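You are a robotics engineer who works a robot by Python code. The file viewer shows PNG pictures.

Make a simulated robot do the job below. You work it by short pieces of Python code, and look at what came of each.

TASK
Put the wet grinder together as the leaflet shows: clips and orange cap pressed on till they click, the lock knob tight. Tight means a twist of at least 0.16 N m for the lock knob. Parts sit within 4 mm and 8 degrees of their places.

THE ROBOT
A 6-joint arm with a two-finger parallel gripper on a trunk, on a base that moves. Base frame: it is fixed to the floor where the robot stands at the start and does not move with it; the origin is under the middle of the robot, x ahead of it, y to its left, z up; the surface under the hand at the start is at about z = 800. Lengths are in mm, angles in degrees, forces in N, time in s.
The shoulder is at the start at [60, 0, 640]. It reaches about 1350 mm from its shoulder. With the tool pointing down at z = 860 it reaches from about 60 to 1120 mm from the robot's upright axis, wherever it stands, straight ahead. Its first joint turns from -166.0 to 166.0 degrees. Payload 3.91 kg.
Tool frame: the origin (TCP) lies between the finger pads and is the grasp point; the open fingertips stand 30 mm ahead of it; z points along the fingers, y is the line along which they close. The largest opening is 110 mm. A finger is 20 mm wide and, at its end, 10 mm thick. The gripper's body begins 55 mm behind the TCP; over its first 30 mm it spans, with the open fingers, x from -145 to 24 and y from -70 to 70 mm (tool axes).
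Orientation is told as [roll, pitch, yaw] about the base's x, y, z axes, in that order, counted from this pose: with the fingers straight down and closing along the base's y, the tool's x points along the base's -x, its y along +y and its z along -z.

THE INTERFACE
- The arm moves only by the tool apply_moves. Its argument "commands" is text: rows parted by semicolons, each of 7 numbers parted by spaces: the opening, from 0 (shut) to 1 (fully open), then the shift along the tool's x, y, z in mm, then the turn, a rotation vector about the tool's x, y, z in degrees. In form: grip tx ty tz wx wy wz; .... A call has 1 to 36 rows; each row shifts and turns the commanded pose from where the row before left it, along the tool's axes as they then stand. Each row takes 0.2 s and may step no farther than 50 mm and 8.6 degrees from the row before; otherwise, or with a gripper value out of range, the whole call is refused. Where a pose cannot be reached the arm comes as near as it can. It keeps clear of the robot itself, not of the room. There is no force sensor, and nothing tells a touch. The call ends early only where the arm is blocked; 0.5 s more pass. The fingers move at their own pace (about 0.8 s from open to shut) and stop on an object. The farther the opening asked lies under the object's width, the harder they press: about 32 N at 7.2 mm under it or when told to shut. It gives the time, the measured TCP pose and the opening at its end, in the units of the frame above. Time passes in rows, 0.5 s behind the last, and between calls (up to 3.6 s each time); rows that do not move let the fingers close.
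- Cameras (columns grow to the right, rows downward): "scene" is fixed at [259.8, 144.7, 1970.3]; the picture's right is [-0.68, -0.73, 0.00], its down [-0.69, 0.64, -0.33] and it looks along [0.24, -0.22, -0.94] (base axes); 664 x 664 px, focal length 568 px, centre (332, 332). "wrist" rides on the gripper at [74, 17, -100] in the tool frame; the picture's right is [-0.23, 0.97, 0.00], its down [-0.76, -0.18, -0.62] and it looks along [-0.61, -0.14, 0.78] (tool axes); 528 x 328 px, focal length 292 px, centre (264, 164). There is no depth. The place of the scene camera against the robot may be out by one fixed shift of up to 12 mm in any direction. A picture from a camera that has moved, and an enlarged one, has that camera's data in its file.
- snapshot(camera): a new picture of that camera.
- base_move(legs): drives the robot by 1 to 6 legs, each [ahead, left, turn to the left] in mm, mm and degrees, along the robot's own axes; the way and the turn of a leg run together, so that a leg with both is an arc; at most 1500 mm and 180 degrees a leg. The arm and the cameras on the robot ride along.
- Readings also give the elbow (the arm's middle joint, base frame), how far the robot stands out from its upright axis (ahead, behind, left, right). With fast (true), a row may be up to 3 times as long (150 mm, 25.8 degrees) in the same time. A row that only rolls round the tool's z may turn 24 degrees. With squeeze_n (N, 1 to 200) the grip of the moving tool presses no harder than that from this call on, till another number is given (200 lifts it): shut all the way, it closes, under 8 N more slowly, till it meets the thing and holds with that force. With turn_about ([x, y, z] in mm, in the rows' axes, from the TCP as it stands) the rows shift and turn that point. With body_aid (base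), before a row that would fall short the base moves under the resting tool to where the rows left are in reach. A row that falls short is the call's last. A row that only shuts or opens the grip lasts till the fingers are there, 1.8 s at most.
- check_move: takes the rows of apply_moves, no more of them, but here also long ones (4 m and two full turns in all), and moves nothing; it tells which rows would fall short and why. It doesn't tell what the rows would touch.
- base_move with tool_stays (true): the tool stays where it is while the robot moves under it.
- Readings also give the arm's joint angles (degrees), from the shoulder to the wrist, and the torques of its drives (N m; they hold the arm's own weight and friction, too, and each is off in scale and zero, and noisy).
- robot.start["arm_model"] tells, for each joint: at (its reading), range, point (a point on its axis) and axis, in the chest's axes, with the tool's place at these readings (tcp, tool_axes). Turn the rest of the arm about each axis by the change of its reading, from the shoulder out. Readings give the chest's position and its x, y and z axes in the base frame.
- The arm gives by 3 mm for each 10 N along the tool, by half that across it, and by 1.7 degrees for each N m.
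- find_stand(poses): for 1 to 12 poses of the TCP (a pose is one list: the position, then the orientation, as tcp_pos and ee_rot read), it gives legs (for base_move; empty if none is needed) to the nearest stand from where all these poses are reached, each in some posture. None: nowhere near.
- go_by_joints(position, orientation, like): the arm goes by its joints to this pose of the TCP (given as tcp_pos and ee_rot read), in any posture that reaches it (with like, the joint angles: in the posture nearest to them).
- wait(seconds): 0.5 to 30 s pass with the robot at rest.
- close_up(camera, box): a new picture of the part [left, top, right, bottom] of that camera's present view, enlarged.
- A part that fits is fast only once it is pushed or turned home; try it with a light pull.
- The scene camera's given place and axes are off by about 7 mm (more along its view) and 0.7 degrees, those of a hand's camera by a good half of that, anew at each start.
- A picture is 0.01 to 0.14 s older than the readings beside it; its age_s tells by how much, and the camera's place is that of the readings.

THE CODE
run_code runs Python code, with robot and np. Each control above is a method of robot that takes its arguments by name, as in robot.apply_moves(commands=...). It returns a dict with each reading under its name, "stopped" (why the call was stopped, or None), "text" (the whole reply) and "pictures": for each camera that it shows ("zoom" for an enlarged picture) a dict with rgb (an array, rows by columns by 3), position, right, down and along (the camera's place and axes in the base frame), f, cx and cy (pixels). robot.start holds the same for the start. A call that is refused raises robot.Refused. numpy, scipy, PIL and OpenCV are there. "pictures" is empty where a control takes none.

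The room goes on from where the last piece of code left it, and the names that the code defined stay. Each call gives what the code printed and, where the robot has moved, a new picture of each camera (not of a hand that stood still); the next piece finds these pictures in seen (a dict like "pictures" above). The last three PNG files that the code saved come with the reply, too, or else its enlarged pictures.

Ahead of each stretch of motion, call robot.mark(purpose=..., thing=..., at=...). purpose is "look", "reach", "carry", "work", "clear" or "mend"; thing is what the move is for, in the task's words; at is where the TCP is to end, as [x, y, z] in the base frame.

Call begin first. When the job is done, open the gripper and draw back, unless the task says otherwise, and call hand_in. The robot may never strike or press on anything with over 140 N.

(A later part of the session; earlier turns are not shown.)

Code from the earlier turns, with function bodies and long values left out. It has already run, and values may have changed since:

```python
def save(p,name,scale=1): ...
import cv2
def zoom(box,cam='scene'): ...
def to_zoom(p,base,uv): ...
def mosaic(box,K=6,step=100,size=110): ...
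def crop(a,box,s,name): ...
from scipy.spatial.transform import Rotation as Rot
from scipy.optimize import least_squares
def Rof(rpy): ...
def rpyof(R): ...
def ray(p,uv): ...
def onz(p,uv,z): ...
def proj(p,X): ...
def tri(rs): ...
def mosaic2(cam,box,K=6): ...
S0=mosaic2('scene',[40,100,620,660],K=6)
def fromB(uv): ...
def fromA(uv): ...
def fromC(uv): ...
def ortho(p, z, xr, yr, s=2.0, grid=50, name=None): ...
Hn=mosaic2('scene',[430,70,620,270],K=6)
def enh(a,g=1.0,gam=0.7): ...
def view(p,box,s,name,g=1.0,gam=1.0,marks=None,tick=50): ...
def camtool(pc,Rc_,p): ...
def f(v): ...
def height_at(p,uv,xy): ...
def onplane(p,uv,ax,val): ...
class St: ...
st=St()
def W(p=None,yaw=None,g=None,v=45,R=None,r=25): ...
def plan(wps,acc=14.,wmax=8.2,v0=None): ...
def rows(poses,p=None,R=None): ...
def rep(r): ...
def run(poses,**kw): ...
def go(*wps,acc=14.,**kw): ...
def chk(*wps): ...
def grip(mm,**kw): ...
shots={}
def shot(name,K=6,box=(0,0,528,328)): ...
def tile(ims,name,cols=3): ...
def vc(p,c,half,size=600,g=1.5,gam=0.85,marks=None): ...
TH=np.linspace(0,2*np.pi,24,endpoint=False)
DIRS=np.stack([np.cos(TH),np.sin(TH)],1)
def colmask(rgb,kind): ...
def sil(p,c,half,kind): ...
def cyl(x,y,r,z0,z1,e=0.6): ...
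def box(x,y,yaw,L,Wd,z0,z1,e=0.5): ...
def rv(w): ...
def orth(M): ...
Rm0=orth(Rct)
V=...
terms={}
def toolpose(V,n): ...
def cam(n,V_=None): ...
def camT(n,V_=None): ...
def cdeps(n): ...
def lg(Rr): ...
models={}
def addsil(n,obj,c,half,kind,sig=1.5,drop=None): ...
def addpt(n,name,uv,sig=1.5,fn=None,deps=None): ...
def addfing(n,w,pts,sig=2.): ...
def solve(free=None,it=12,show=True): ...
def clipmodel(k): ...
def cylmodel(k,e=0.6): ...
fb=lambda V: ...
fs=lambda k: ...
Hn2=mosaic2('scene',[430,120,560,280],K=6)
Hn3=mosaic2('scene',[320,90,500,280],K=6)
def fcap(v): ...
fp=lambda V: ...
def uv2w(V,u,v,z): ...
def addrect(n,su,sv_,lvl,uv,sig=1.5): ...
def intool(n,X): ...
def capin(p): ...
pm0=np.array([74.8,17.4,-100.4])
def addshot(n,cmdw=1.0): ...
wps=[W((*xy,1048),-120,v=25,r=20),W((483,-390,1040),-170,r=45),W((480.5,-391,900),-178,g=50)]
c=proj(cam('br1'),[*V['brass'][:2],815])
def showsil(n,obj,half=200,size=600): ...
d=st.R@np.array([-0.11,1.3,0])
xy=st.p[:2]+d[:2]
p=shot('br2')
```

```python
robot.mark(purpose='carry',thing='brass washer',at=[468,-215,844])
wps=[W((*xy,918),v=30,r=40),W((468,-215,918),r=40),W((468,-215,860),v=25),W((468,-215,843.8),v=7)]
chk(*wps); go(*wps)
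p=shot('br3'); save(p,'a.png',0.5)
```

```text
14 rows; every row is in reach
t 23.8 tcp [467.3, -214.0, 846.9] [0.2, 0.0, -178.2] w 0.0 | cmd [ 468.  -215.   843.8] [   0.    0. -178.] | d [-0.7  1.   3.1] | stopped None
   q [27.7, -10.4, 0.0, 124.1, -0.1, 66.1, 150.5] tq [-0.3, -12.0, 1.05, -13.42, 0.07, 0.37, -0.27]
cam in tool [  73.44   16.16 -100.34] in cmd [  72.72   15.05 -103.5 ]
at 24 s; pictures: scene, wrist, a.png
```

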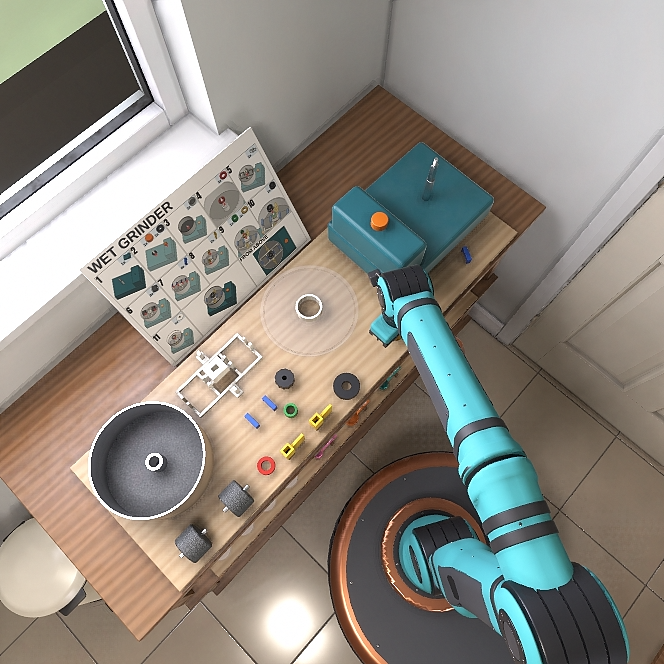

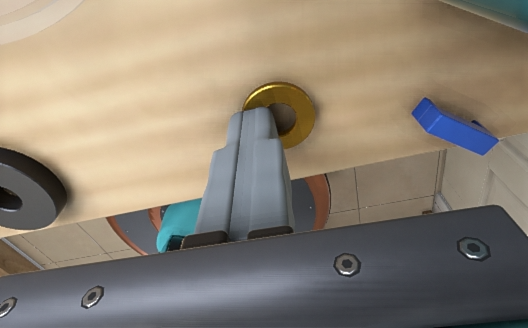

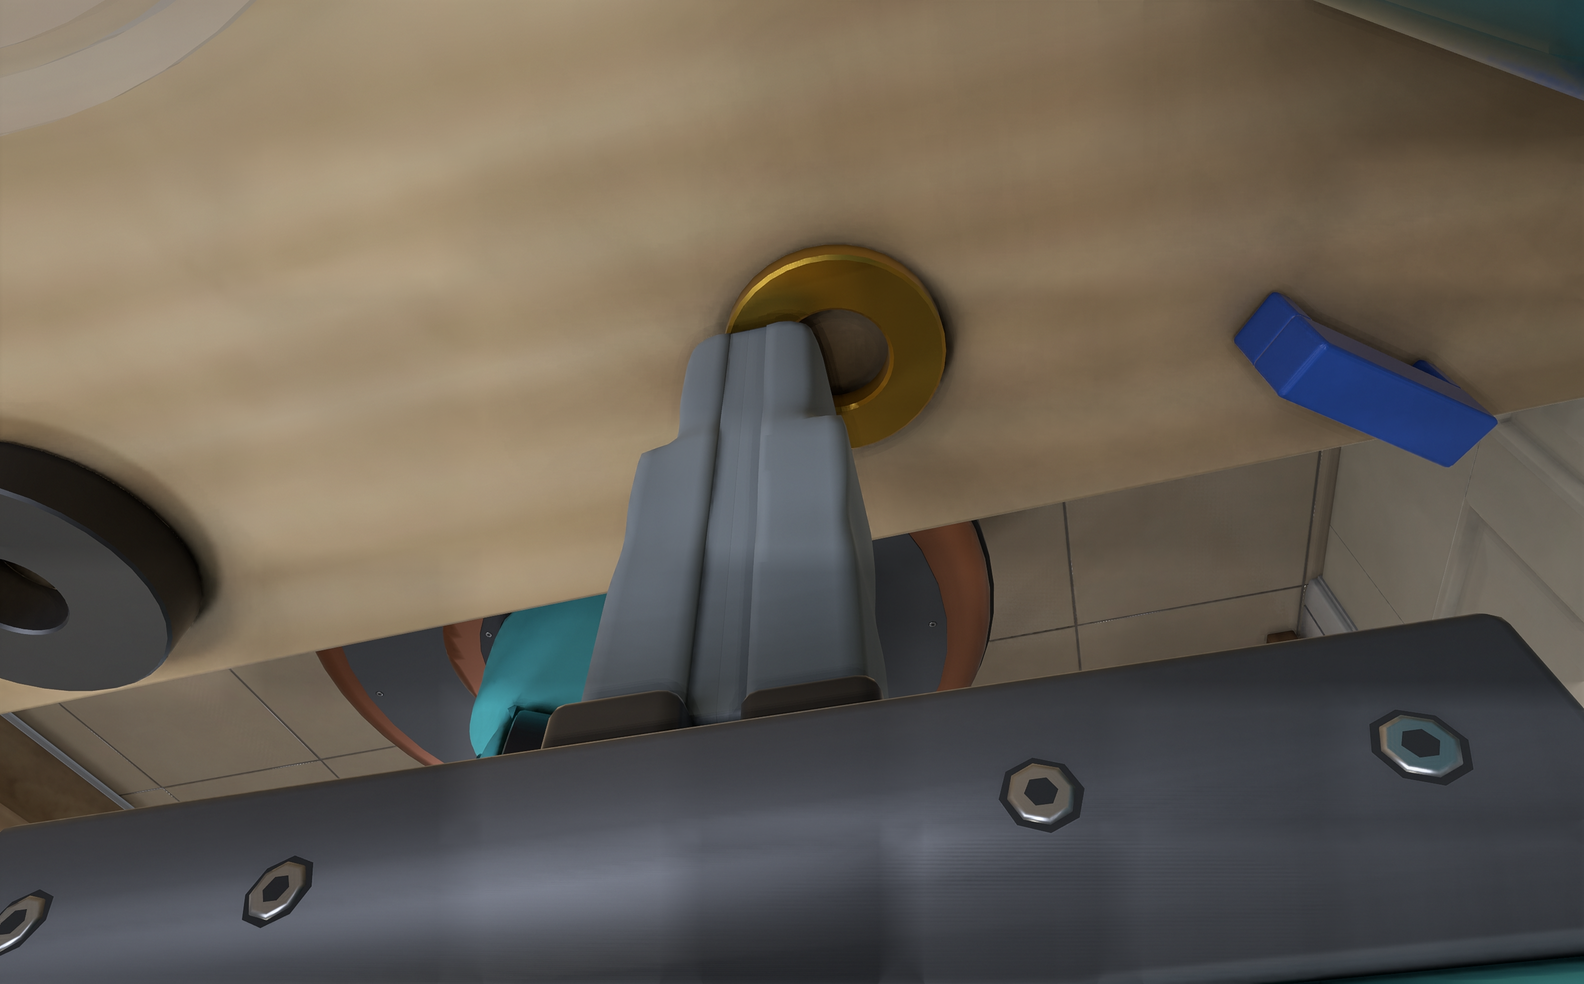

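```python
robot.mark(purpose='reach',thing='clip',at=[490,-472,849])
ca=V['clipA'][:2]-V['off'][:2]; ya=V['clipA'][2]-180
wps=[W((468,-215,862),g=0,v=15,r=10),W((468,-215,920),g=12,v=35,r=40),W((*ca,920),ya,g=26,r=40),W((*ca,870),v=25),W((*ca,849.5),v=10)]
chk(*wps); go(*wps)
grip(0,squeeze_n=20)
p=shot('ca1'); save(p,'a.png',0.4)
```

```text
15 rows; every row is in reach
t 27.2 tcp [490.7, -470.1, 850.7] [0.0, 0.1, 153.0] w 25.7 | cmd [ 490.27 -472.42  849.5 ] [  0.     0.   152.84] | d [0.43 2.32 1.2 ] | stopped None
   q [47.6, 6.2, 0.0, 106.2, 0.0, 67.3, 159.5] tq [0.0, -30.86, 1.37, -16.93, 0.03, -0.12, -0.29]
t 28.2 tcp [490.6, -470.1, 850.2] [0.0, 0.0, 153.0] w 9.0 | cmd [ 490.27 -472.42  849.5 ] [  0.     0.   152.84] | d [0.33 2.32 0.7 ] | stopped None
   q [47.6, 6.3, 0.0, 106.2, -0.1, 67.4, 159.5] tq [1.33, -29.29, 1.95, -16.19, -0.1, -0.17, -0.3]
cam in tool [  73.44   17.91 -100.8 ] in cmd [  72.73   15.49 -101.5 ]
at 28 s; pictures: scene, wrist, a.png
```

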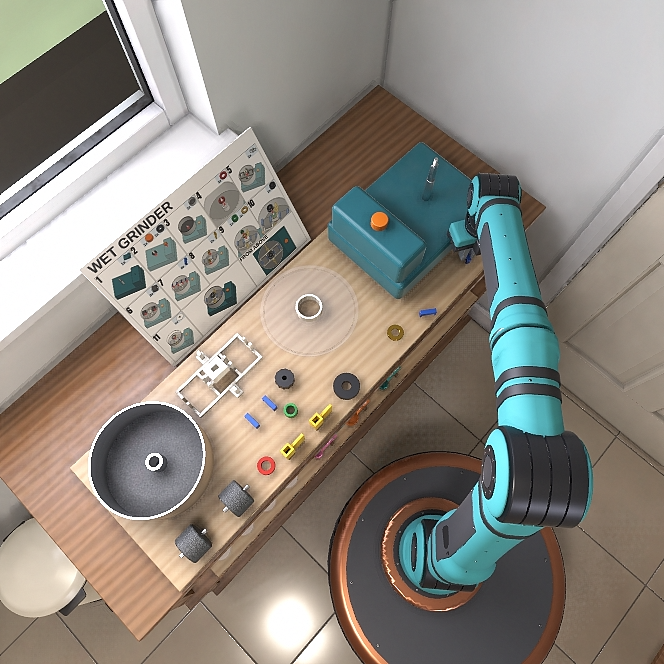

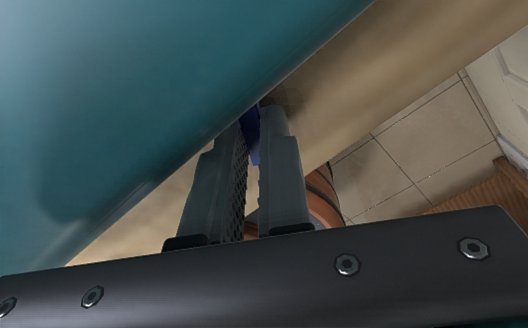

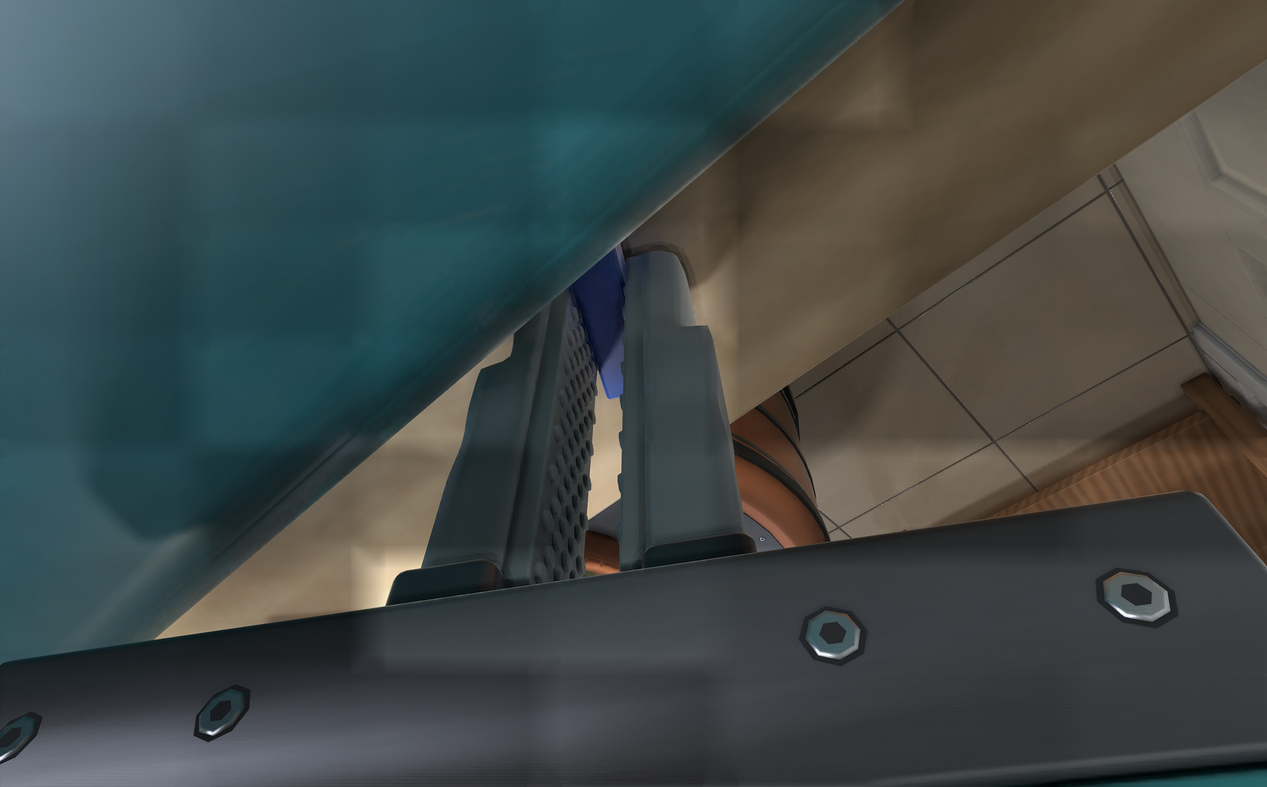

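```python
robot.mark(purpose='carry',thing='clip',at=[463,-155,849])
wps=[W((*ca,918),v=30,r=40),W((463,-155,918),-186,r=40),W((463,-155,865),v=25),W((463,-155,849.3),v=7)]
chk(*wps); go(*wps)
p=shot('ca2'); save(p,'a.png',0.5)
```

```text
16 rows; every row is in reach
t 31.7 tcp [461.8, -152.1, 852.4] [0.1, 0.0, 173.9] w 8.9 | cmd [ 463.  -155.   849.3] [  0.   0. 174.] | d [-1.2  2.9  3.1] | stopped None
   q [20.9, -13.6, 0.0, 126.3, -0.1, 67.1, 165.1] tq [0.48, -8.81, 1.55, -15.27, 0.03, -0.21, -0.19]
cam in tool [ 73.68  17.74 -99.97] in cmd [  72.16   14.94 -103.1 ]
at 32 s; pictures: scene, wrist, a.png
```

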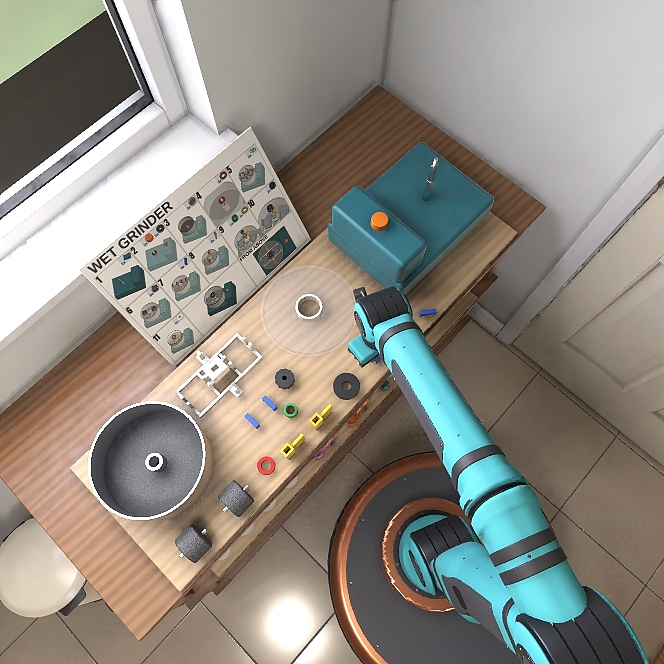

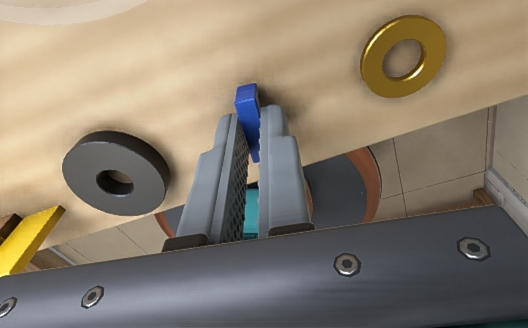

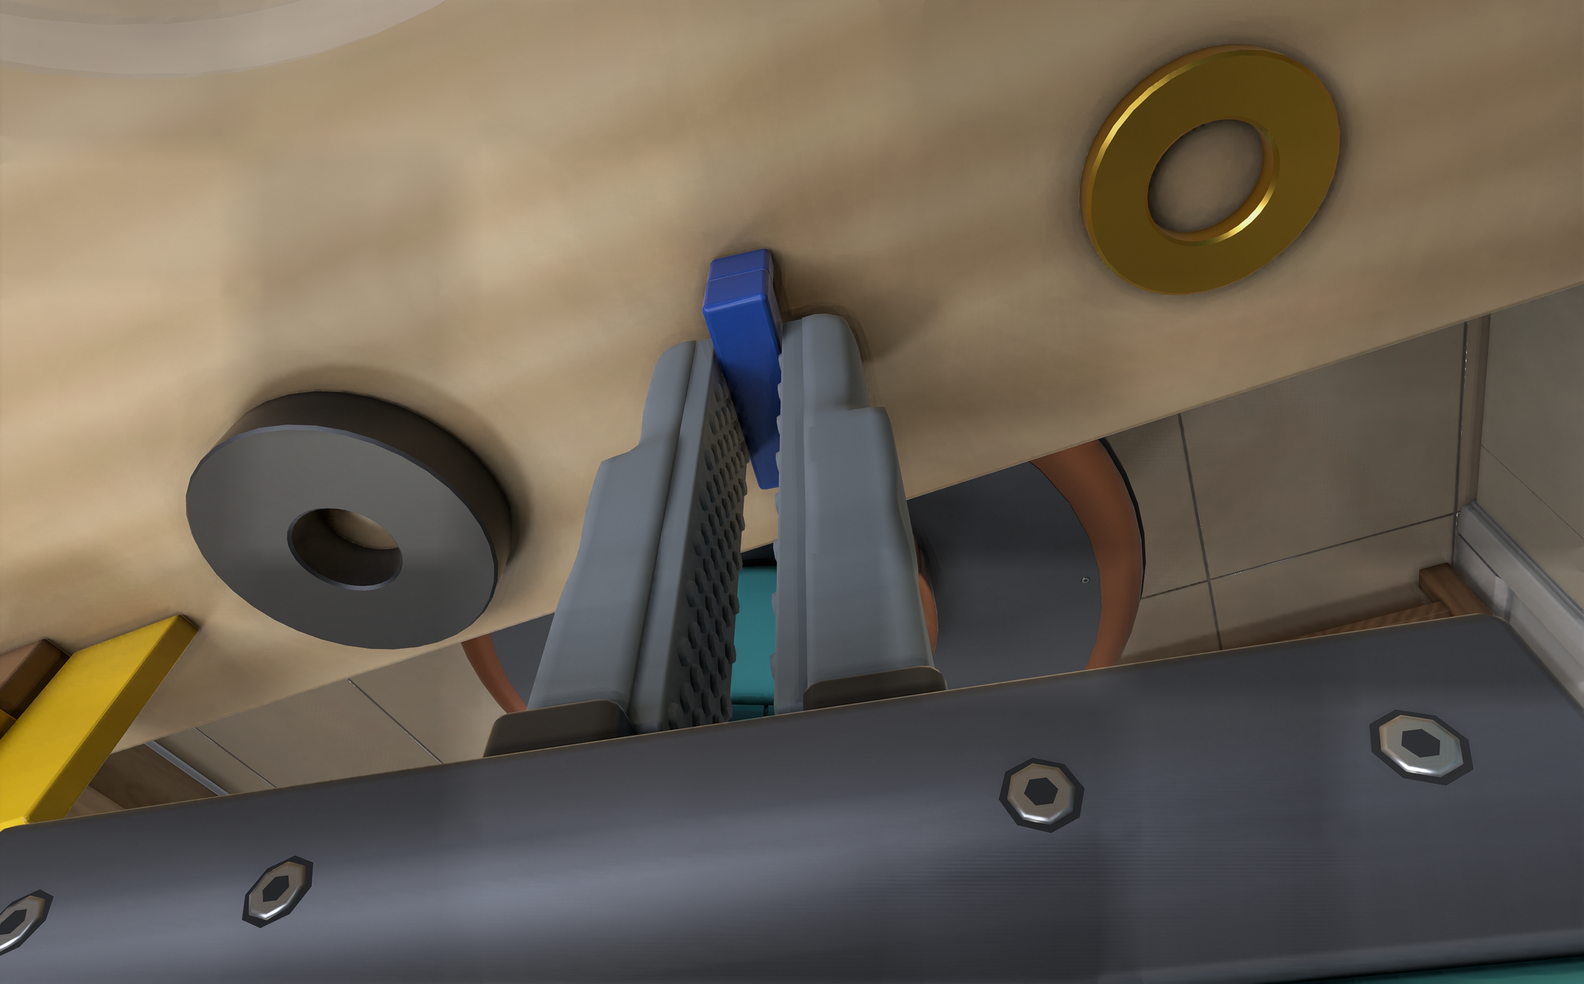

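```python
for pc,Rc_,r in st.log: print(r['time_s'],np.array(r['tcp_pos'])-pc,r['robot x, y, heading'],r['chest position'])
shots['S1']=mosaic2('scene',[300,290,470,420],K=6)
addshot('ca2',0.3); addshot('br3',0.0)
V['brass2']=np.array([470.,-228]); models['brass2']=(lambda V:cyl(*V['brass2'],V['brass'][2],V['zb'][0],V['zb'][0]+V['brass'][3],0.4),['brass2','brass','zb'])
addsil('ca2','brass2',(2420,340),300,'brass',2)
addsil('S1','brass2',proj(cam('S1'),[470,-228,815]),70,'brass',1)
V['black']=np.array([450,-65,29,10.]); cylmodel('black',0.5)
dark=lambda sub:(lambda a:(a[...,0]-a[...,2]<0.22*a[...,0]+2)&(a.max(-1)<130)|(a.max(-1)<50))(cv2.GaussianBlur(sub,(0,0),0.8).astype(float))
addsil('S0','black',fromA((1060,397)),95,dark,1)
addsil('br3','clipB',(2730,760),300,'blue',3)
addsil('br3','brass2',(1670,690),260,'brass',2,drop=lambda a:(a>70)&(a<200))
tile([vc(shots['ca2'],(700,1040),360,900),vc(S0,fromA((1060,397)),95,900)],'b.png',2)
solve(show=['zb','brass2','black','T_ca2','T_br3','off','mount'])
sv,ok,cc=sil(shots['ca2'],(1490,740),300,'blue')
def clipin(p,sel,x0,c=(1500,740),half=330):
    sv,ok,cc=sil(p,c,half,'blue'); cd=V['clipdim']
    def f(v):
        P=box(0,0,v[3],cd[0],cd[1],-cd[2],0)@Rot.from_euler('y',v[4],degrees=True).as_matrix().T+v[:3]
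        return np.r_[((proj(camT('pin1'),P)@DIRS.T).max(0)-sv)[sel(np.degrees(TH))]/2,(v[3]-x0[3])/3,v[4]/2,v[1]/0.4]
    r=least_squares(f,x0,loss='soft_l1'); print('clip in tool (x,y,z bottom,yaw,pitch)',r.x,np.abs(r.fun).max()); return r.x
clipin(shots['ca2'],lambda a:((a>=180)&(a<=330))|((a>=90)&(a<=120)),[0,0,37,0,0])
print('board in tool',intool('ca2',[463,-155,V['zb'][0]]))
```

```text
3.8 [-0.5 -0.2  1.5] [-1.2, 0.0, -0.1] [62.3, -1.5, 639.4]
5.4 [-0.7  0.6  0.7] [-1.2, 0.0, -0.1] [62.4, -1.5, 639.4]
6.4 [-1.2  1.   0.6] [-1.2, 0.0, -0.1] [62.4, -1.5, 639.4]
10.5 [-0.8 -0.7  1.2] [-1.2, 0.0, -0.1] [61.2, 0.1, 638.7]
12.3 [-0.55  0.83  1.1 ] [-1.2, 0.0, -0.1] [61.3, 0.1, 638.7]
13.2 [0.45 1.23 7.9 ] [-1.2, 0.0, -0.1] [61.0, 0.3, 638.7]
14.0 [ 0.55  1.23 -1.5 ] [-1.2, 0.0, -0.1] [61.4, -0.0, 638.7]
14.8 [0.35 1.43 2.3 ] [-1.2, 0.0, -0.1] [61.1, 0.1, 638.7]
18.0 [-1.2  1.5  0.1] [-1.2, 0.0, -0.1] [60.7, -0.0, 638.7]
19.7 [-0.34  0.9  -0.6 ] [-1.2, 0.0, -0.1] [60.8, -0.0, 638.7]
20.7 [-0.74  1.2  -0.5 ] [-1.2, 0.0, -0.1] [60.8, -0.0, 638.7]
23.8 [-0.7  1.   3.1] [-1.2, 0.0, -0.1] [60.7, -1.1, 639.2]
27.2 [0.43 2.32 1.2 ] [-1.2, 0.0, -0.1] [60.9, -0.6, 639.8]
28.2 [0.33 2.32 0.7 ] [-1.2, 0.0, -0.1] [60.8, -0.6, 639.8]
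31.7 [-1.2  2.9  3.1] [-1.2, 0.0, -0.1] [61.0, -1.0, 638.6]
Traceback (most recent call last):
  File "code28", line 7, in <module>
    addsil('S1','brass2',proj(cam('S1'),[470,-228,815]),70,'brass',1)
    ~~~~~~^^^^^^^^^^^^^^^^^^^^^^^^^^^^^^^^^^^^^^^^^^^^^^^^^^^^^^^^^^^
  File "code13", line 60, in addsil
    sv,ok,cc=sil(shots[n],c,half,kind)
             ~~~^^^^^^^^^^^^^^^^^^^^^^
  File "code13", line 15, in sil
    cs,_=cv2.findContours(m,cv2.RETR_EXTERNAL,cv2.CHAIN_APPROX_NONE); cc=max(cs,key=cv2.contourArea)[:,0,:]+[x0+0.5,y0+0.5]
                                                                         ~~~^^^^^^^^^^^^^^^^^^^^^^^^
ValueError: max() iterable argument is empty
at 32 s; pictures: 739_zoom.png, 740_zoom.png, 741_zoom.png
```

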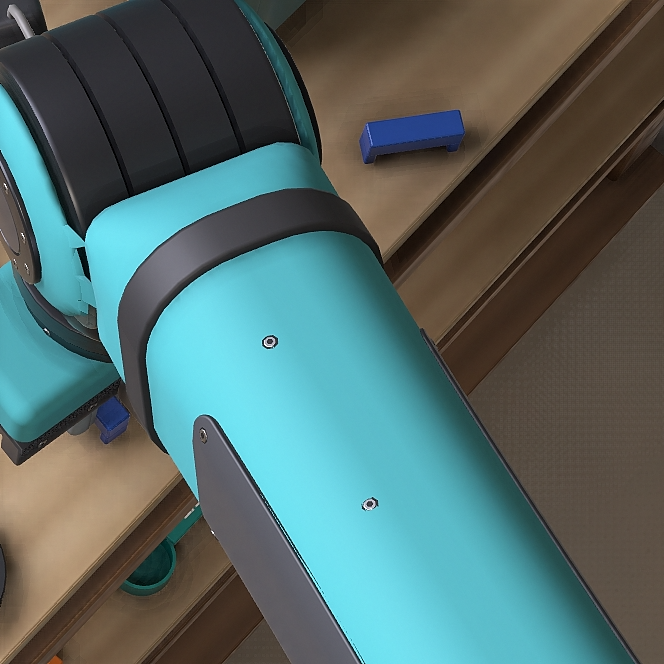

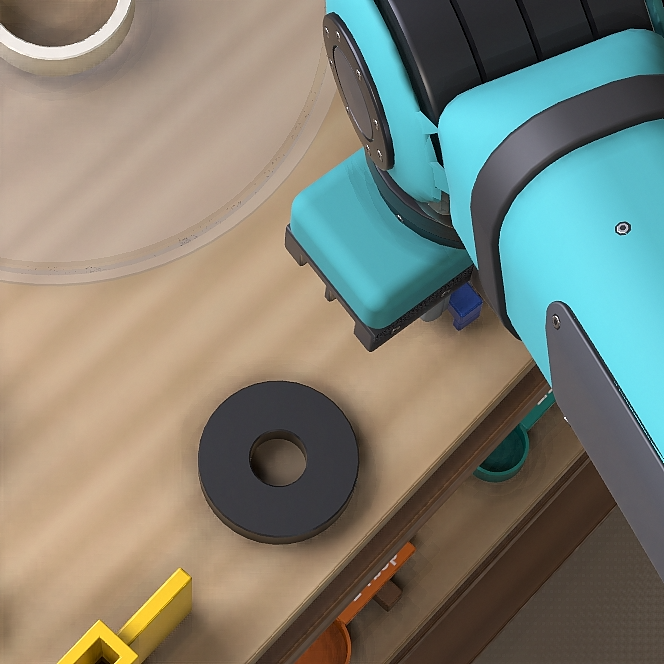

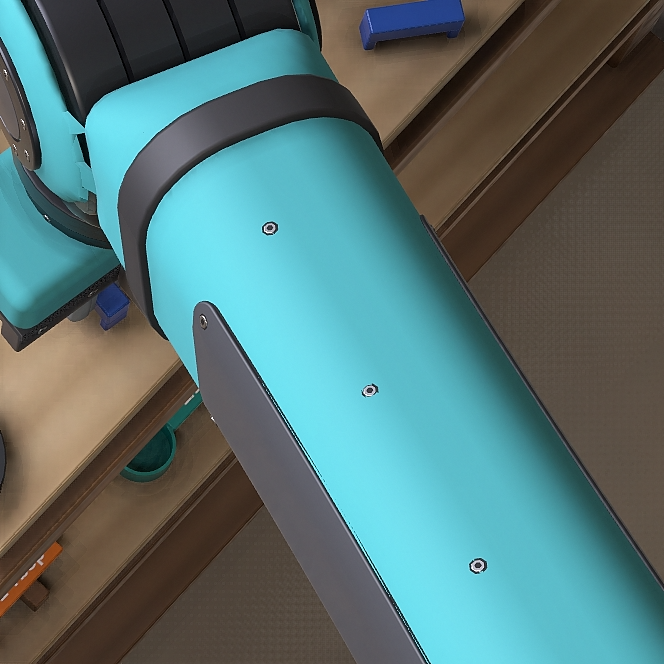

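```python
V['black']=np.array([450,-65,29,10.]); cylmodel('black',0.5)
dark=lambda sub:(lambda a:(a[...,0]-a[...,2]<0.22*a[...,0]+2)&(a.max(-1)<130)|(a.max(-1)<50))(cv2.GaussianBlur(sub,(0,0),0.8).astype(float))
addsil('S0','black',fromA((1060,397)),88,dark,1)
addsil('br3','clipB',(2730,760),300,'blue',3)
addsil('br3','brass2',(1670,690),260,'brass',2,drop=lambda a:(a>70)&(a<200))
def addedge(n,obj,uvs,sig=2.,tag=''):
    # hand-picked points on the outline of a convex model
    fn,deps=models[obj]; uvs=np.array(uvs,float)
    def f(V):
        P=proj(cam(n,V),fn(V)); h=P[cv2.convexHull(P.astype(np.float32),returnPoints=False)[:,0]]
        e=np.roll(h,-1,0)-h; L=np.linalg.norm(e,axis=1); k=L>1e-3; nn=np.stack([e[k,1],-e[k,0]],1)/L[k,None]; hh=h[k]
        sg=np.sign(((hh-h.mean(0))*nn).sum(1)); nn*=sg[:,None]
        return (uvs@nn.T-(hh*nn).sum(1)).max(1)/sig
    terms['edge_%s_%s%s'%(obj,n,tag)]=(f,deps+cdeps(n))
addedge('ca2','black',2*np.array([(186,502),(200,460),(270,399),(330,391),(420,412),(490,468),(511,535),(490,597),(450,636),(392,648),(300,630),(220,570)]),3)
solve(show=['zb','brass2','black','T_ca2','T_br3','off','mount'])
tile([showsil('ca2','black',360,900),showsil('S0','black',95,900)],'b.png',2)
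def clipin(p,sel,x0,c=(1500,740),half=330):
    sv,ok,cc=sil(p,c,half,'blue'); cd=V['clipdim']
    def f(v):
        P=box(0,0,v[3],cd[0],cd[1],-cd[2],0)@Rot.from_euler('y',v[4],degrees=True).as_matrix().T+v[:3]
        return np.r_[((proj(camT('pin1'),P)@DIRS.T).max(0)-sv)[sel(np.degrees(TH))]/2,(v[3]-x0[3])/3,v[4]/2,v[1]/0.4]
    r=least_squares(f,x0,loss='soft_l1'); print('clip in tool (x,y,z bottom,yaw,pitch)',r.x,np.abs(r.fun).max()); return r.x
clipin(shots['ca2'],lambda a:((a>=180)&(a<=330))|((a>=90)&(a<=120)),[0,0,37,0,0])
print('board in tool',intool('ca2',[463,-155,V['zb'][0]]))
```

```text
mount [-3.6   4.16  5.89  0.09  0.61  0.01] +- [0.34 0.26 0.75 0.08 0.12 0.07]
off [-0.53  0.53  0.55] +- [0.29 0.29 0.34]
zb [812.49] +- [0.82]
T_ca2 [-1.65  2.05  3.16 -0.09 -0.07 -0.02] +- [0.35 0.36 0.38 0.11 0.11 0.1 ]
T_br3 [-0.91  1.33  3.18 -0.19 -0.03 -0.12] +- [0.36 0.33 0.41 0.12 0.13 0.12]
brass2 [ 468.53 -225.68] +- [0.36 0.32]
black [454.23 -67.01  27.5   12.11] +- [0.48 0.48 0.12 0.46]
large: {'pt_pin_w0': 1.1, 'pt_rect-110_S0': 1.3, 'fing_cap2': 1.1, 'pose_br1': 1.1, 'sil_clipB_br3': 1.1}
crop origin (351, 685) scale 1.25
crop origin (1744, 1620) scale 4.7368421052631575
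clip in tool (x,y,z bottom,yaw,pitch) [ 0.89 -0.05 40.37  0.09  0.06] 0.45719898995295694
board in tool [ 1.81  1.81 39.98]
at 32 s; pictures: b.png
```

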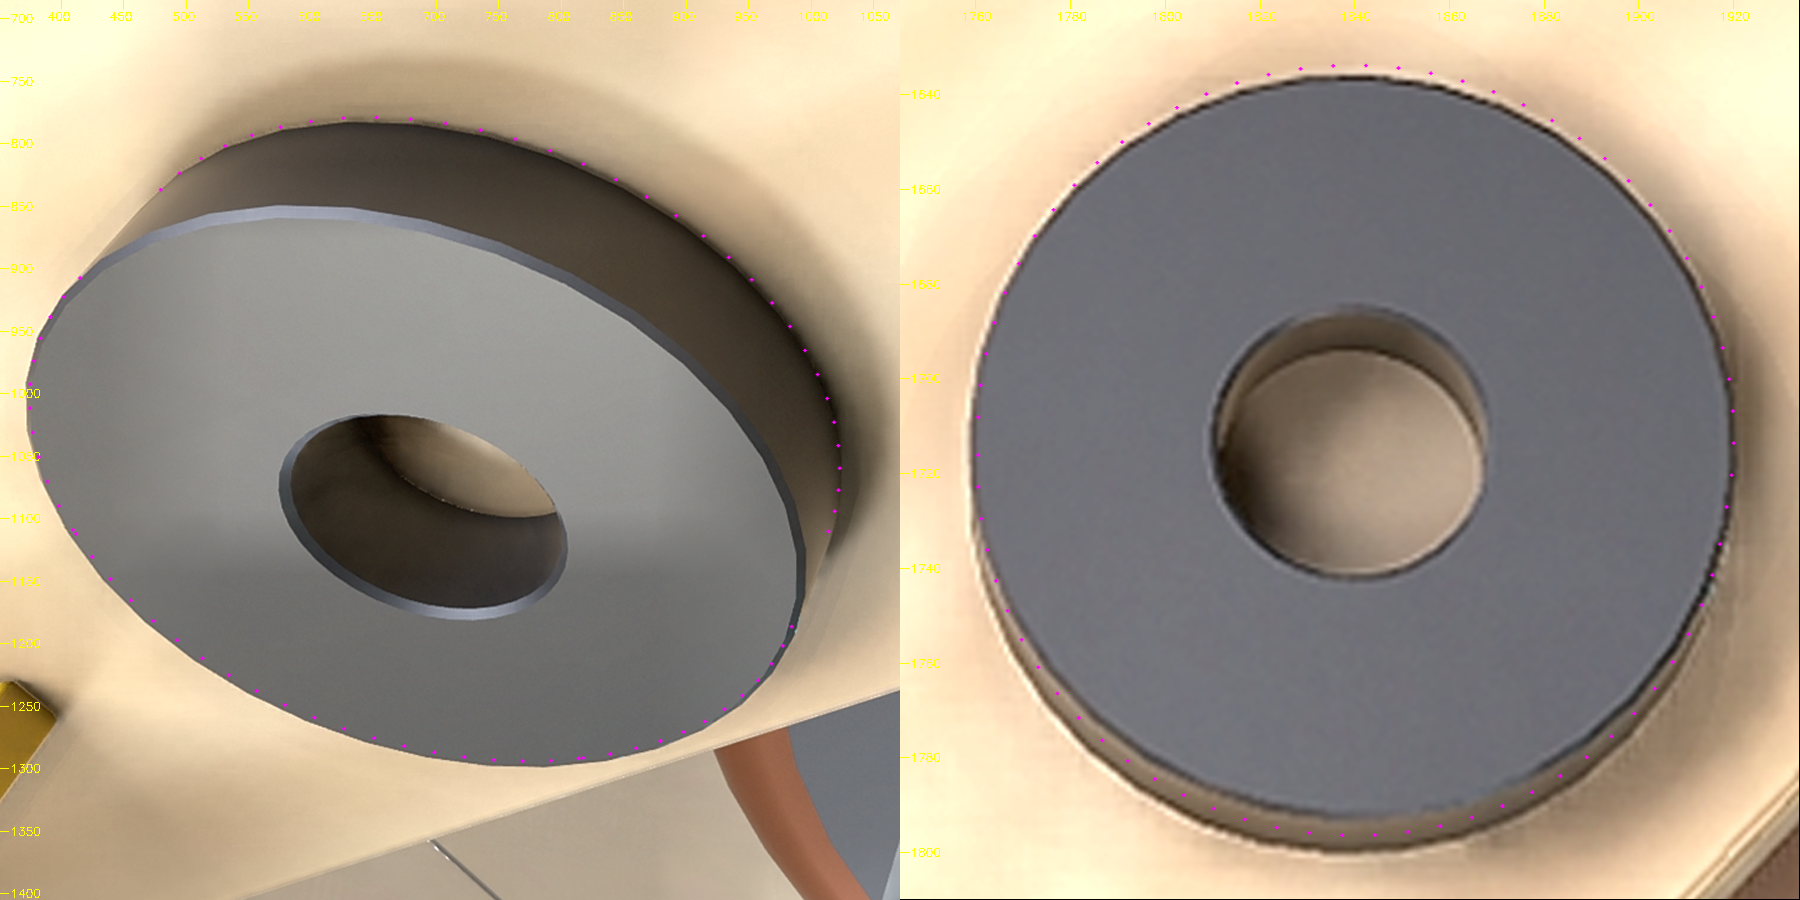

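```python
shots['SH1']=Hn;shots['SH2']=Hn2;shots['SH3']=Hn3
def toolray(sn,wn,uv):
    o,d=ray(cam(sn),uv); t,Rr=toolpose(V,wn); return Rr.T@(o-t),Rr.T@d
for nm,a,b in[('blk low',(418,635),(335,555)),('blk top',(450,560),(355,497)),('cop low out',(78,450),(143,352)),('cop low in',(160,548),(182,434)),('cop top out',(178,325),(213,283)),('cop top in',(250,410),(250,360))]:
    X,e=tri([toolray('SH1','w0',a),toolray('SH2','cap2',b)]);print(nm,X,np.array(e))
    o,d=toolray('SH1','w0',a); print('    ',[o+d*(y-o[1])/d[1] for y in (15,25,35,45)])
def showtool(sn,wn,P,name=None,s=1):
    t,Rr=toolpose(V,wn); return view(shots[sn],(0,0,shots[sn]['rgb'].shape[1],shots[sn]['rgb'].shape[0]),s,name,1.5,0.8,proj(cam(sn),np.array(P)@Rr.T+t),0)
th=np.radians(33); L=[(-np.sin(th)*k,0,26-np.cos(th)*k) for k in range(0,131,5)]
tile([showtool('SH1','w0',L,s=0.8),showtool('SH2','cap2',L)],'a.png',2)
```

```text
blk low [-42.44  13.15 -57.1 ] [0.62 0.62]
     [array([-42.01,  15.  , -60.4 ]), array([-38.2 ,  25.  , -74.05]), array([-34.39,  35.  , -87.69]), array([ -30.58,   45.  , -101.33])]
blk top [-42.51  16.31 -94.04] [0.76 0.76]
     [array([-42.66,  15.  , -91.39]), array([ -38.84,   25.  , -104.48]), array([ -35.02,   35.  , -117.56]), array([ -31.19,   45.  , -130.64])]
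cop low out [-138.7    43.48  -68.78] [0.24 0.24]
     [array([-155.51,   15.  ,  -28.57]), array([-149.64,   25.  ,  -42.79]), array([-143.77,   35.  ,  -57.01]), array([-137.91,   45.  ,  -71.23])]
cop low in [-108.69   40.08  -54.97] [0.51 0.51]
     [array([-121.66,   15.  ,  -18.2 ]), array([-116.41,   25.  ,  -32.61]), array([-111.15,   35.  ,  -47.02]), array([-105.9 ,   45.  ,  -61.42])]
cop top out [-126.04   34.54 -120.87] [0.19 0.19]
     [array([-136.94,   15.  ,  -95.67]), array([-131.4 ,   25.  , -108.67]), array([-125.87,   35.  , -121.68]), array([-120.34,   45.  , -134.68])]
cop top in [-102.66   27.84 -103.72] [0.67 0.67]
     [array([-109.43,   15.  ,  -87.62]), array([-104.4 ,   25.  , -100.77]), array([ -99.37,   35.  , -113.92]), array([ -94.33,   45.  , -127.07])]
at 32 s; pictures: a.png
```

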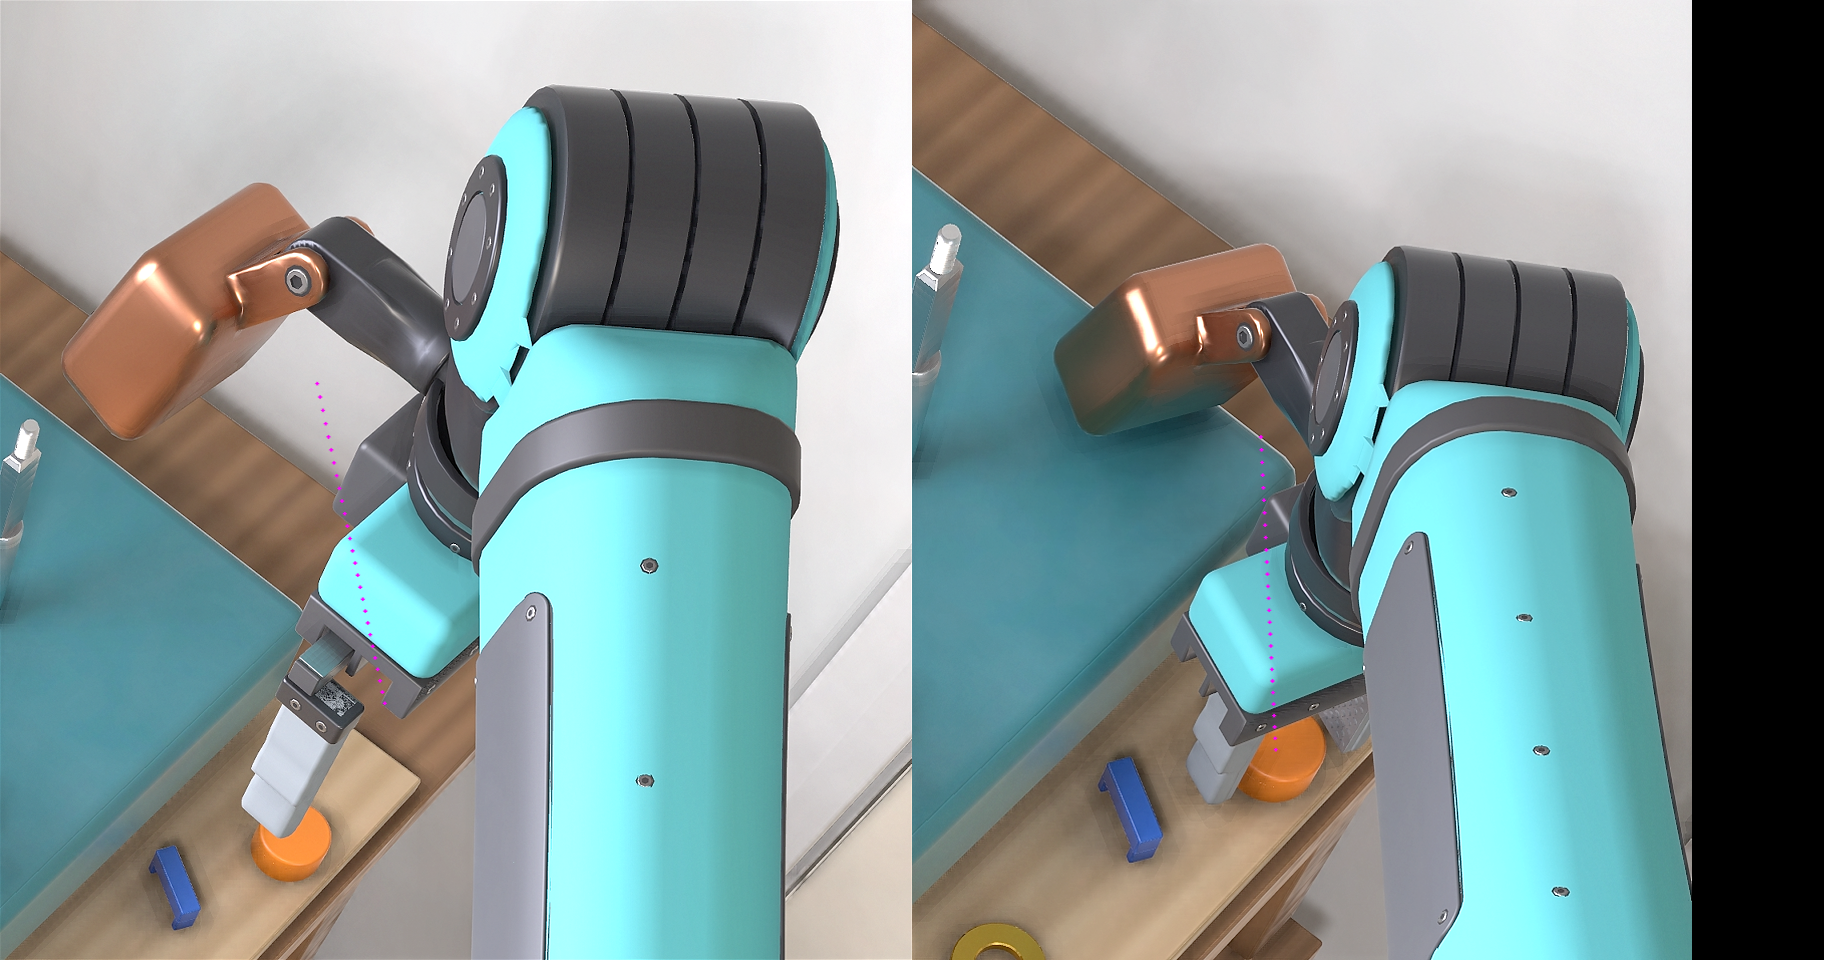

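```python
robot.mark(purpose='clear',thing='clip',at=[463,-155,880])
go(W((463,-155,851),g=24,v=0.7))
robot.mark(purpose='reach',thing='black ring',at=[454,-67,844])
bk=np.array([455.2,-68.5])
wps=[W((463,-155,895),-184,g=30,v=25,r=25),W((*bk,895),-120,g=68,r=25),W((*bk,862),v=20),W((*bk,843.2),v=9)]
chk(*wps); go(*wps)
p=shot('bk1'); save(p,'a.png',0.5)
```

```text
t 33.6 tcp [462.1, -152.8, 850.3] [0.1, -0.1, 173.9] w 24.1 | cmd [ 463. -155.  851.] [  0.   0. 174.] | d [-0.9  2.2 -0.7] | stopped None
   q [21.0, -13.6, 0.0, 126.4, -0.1, 67.0, 165.0] tq [1.27, -10.61, 1.42, -17.31, 0.01, -0.09, -0.31]
16 rows; every row is in reach
t 37.3 tcp [455.2, -67.8, 844.0] [0.1, -0.1, -120.0] w 68.0 | cmd [455.2 -68.5 843.2] [   0.    0. -120.] | d [0.  0.7 0.8] | stopped None
   q [9.9, -16.3, 0.0, 129.4, 0.0, 66.9, 110.2] tq [1.86, -8.02, 1.18, -16.91, -0.14, -0.11, -0.43]
cam in tool [ 73.    17.51 -99.7 ] in cmd [  73.78   16.99 -100.4 ]
at 37 s; pictures: scene, wrist, a.png
```

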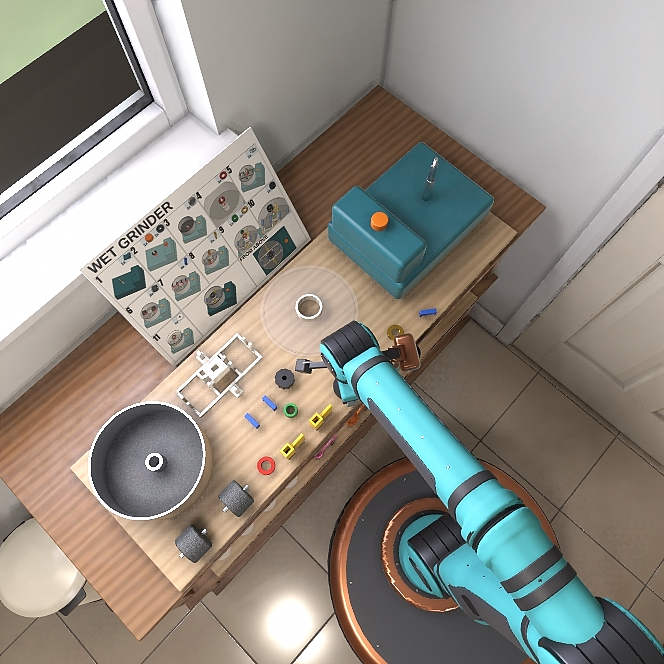

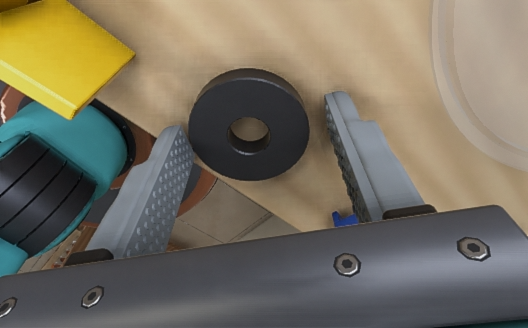

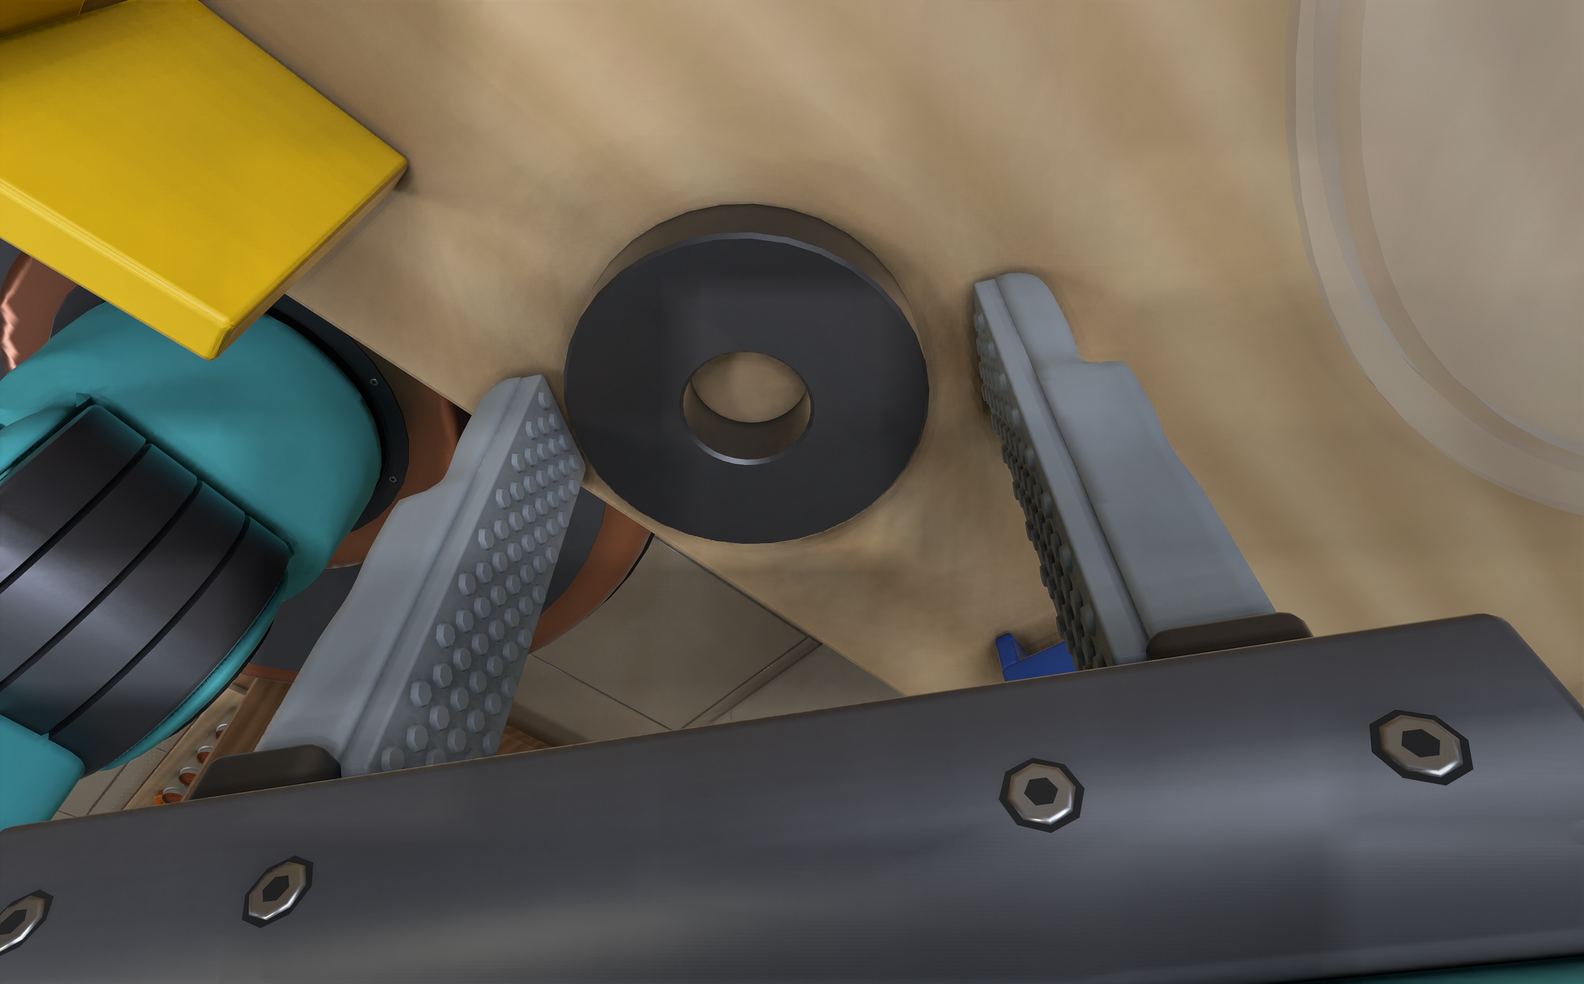

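```python
from scipy.ndimage import map_coordinates, gaussian_filter1d
def circ(x,y,r,z,n=72):
    a=np.linspace(0,2*np.pi,n,endpoint=False); return np.stack([x+r*np.cos(a),y+r*np.sin(a),np.full(n,z)],1)
def hullpts(P,n=60):
    h=cv2.convexHull(P.astype(np.float32))[:,0].astype(float); h=np.r_[h,h[:1]]
    s=np.r_[0,np.cumsum(np.linalg.norm(np.diff(h,axis=0),axis=1))]; q=np.linspace(0,s[-1],n,endpoint=False)
    return np.stack([np.interp(q,s,h[:,0]),np.interp(q,s,h[:,1])],1)
def snap(p,C,k=12,sign=0,minG=1.5):
    # C: closed curve; returns edge points, outward angle and a flag
    t=np.roll(C,-1,0)-np.roll(C,1,0); nn=np.stack([t[:,1],-t[:,0]],1); nn/=np.linalg.norm(nn,axis=1)[:,None]; t=np.stack([-nn[:,1],nn[:,0]],1)
    if ((C-C.mean(0))*nn).sum()<0: nn=-nn
    s=np.arange(-k,k+.01,0.5); x0,y0=np.maximum(0,(C.min(0)-k-8)).astype(int); x1,y1=(C.max(0)+k+8).astype(int)
    sub=p['rgb'][y0:y1,x0:x1].astype(np.float32); prof=0
    for o in(-3,-1.5,0,1.5,3):
        Q=C[:,None]+nn[:,None]*s[None,:,None]+t[:,None]*o-[x0+0.5,y0+0.5]
        prof=prof+np.stack([map_coordinates(sub[...,c],[Q[...,1],Q[...,0]],order=1,mode='nearest') for c in range(3)],-1)/5
    g=gaussian_filter1d(prof,2.5,axis=1,order=1)*2
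    m=np.linalg.norm(g,axis=2)/1.7 if sign==0 else sign*g.mean(2)
    j=m.argmax(1); ok=(m.max(1)>minG)&(j>0)&(j<len(s)-1)
    return C+nn*s[j][:,None],np.degrees(np.arctan2(nn[:,1],nn[:,0]))%360,ok
def hulldist(P,uvs):
    h=P[cv2.convexHull(P.astype(np.float32),returnPoints=False)[:,0]]
    e=np.roll(h,-1,0)-h; L=np.linalg.norm(e,axis=1); k=L>1e-3; nn=np.stack([e[k,1],-e[k,0]],1)/L[k,None]; hh=h[k]
    nn*=np.sign(((hh-h.mean(0))*nn).sum(1))[:,None]
    return (uvs@nn.T-(hh*nn).sum(1)).max(1)
def fitshape(p,c,fns,x0,ks=(25,12,6),prior=None,show=None):
    # fns: list of (fn(v)->3D points, selector on outward angle or None, sign)
    v=np.array(x0,float)
    for k in ks:
        E=[]
        for fn,sel,sg in fns:
            e,a,ok=snap(p,hullpts(proj(c,fn(v))),k,sg); E.append(e[ok&(True if sel is None else sel(a))])
        r=least_squares(lambda v:np.concatenate([hulldist(proj(c,fn(v)),e) for (fn,_,_),e in zip(fns,E)]+([prior(v)] if prior else [])),v,loss='cauchy',f_scale=1.5,diff_step=None,x_scale=1.0,jac='2-point'); v=r.x
    print('fit',v,'med res',np.median(np.abs(r.fun)).round(2),'n',len(r.fun))
    return v,E
def rng(*rs): return lambda a:np.any([((a-l)%360)<=((h-l)%360) for l,h in rs],0)
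b=shots['bk1']; addshot('bk1')
v,E=fitshape(b,camT('bk1'),[(lambda v:cyl(v[0],v[1],v[3],v[2]-v[4],v[2],0.5),None,0)],[0,-2,31.5,27.6,12.3],prior=lambda v:np.array([(v[2]-31.5)*3]))
terms.pop('sil_black_S0'); addedge('bk1','black',E[0][::3],2)
e,a,ok=snap(S0,hullpts(proj(cam('S0'),models['black'][0](V))),6,1); addedge('S0','black',e[ok][::4],1)
solve(show=['zb','black','T_bk1','off','mount'])
grip(0)
robot.mark(purpose='carry',thing='black ring',at=[631,-471.5,982])
sx=V['shaft'][:2]-V['off'][:2]
wps=[W((*bk,900),v=30,r=30),W((540,-250,1080),r=90),W((*sx,1095))]
chk(*wps); go(*wps)
p=shot('bk2'); save(p,'a.png',0.5); addshot('bk2')
```

```text
fit [ 1.62 -2.15 31.5  28.02 11.7 ] med res 0.49 n 61
mount [-3.52  4.26  5.82  0.12  0.59  0.02] +- [0.34 0.25 0.75 0.08 0.11 0.06]
off [-0.55  0.37  0.49] +- [0.26 0.26 0.31]
zb [812.22] +- [0.8]
black [453.64 -65.82  27.98  11.8 ] +- [0.34 0.3  0.08 0.3 ]
T_bk1 [-0.57  0.15  0.51 -0.02  0.01 -0.02] +- [0.29 0.31 0.33 0.07 0.07 0.07]
large: {'pt_pin_w0': 1.1, 'pt_rect-110_S0': 1.4, 'fing_cap2': 1.1, 'pose_br1': 1.2, 'sil_clipB_br3': 1.1}
t 38.4 tcp [455.3, -67.7, 844.0] [-0.2, -0.1, -120.0] w 52.7 | cmd [455.2 -68.5 843.2] [   0.    0. -120.] | d [0.1 0.8 0.8] | stopped None
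   q [9.9, -16.2, 0.0, 129.4, 0.0, 67.0, 110.2] tq [-0.41, -7.95, 1.49, -17.5, -0.3, -0.09, -0.34]
17 rows; every row is in reach
t 42.4 tcp [632.6, -469.8, 1096.3] [0.2, -0.1, -120.0] w 52.7 | cmd [ 631.87 -471.78 1095.  ] [   0.    0. -120.] | d [0.73 1.98 1.3 ] | stopped None
   q [39.5, 14.9, 0.0, 69.1, -0.1, 95.7, 80.5] tq [0.72, -40.0, 1.19, -18.05, -0.19, -0.31, -0.29]
cam in tool [  73.59   17.92 -100.37] in cmd [  75.84   17.21 -101.6 ]
at 42 s; pictures: scene, wrist, a.png
```

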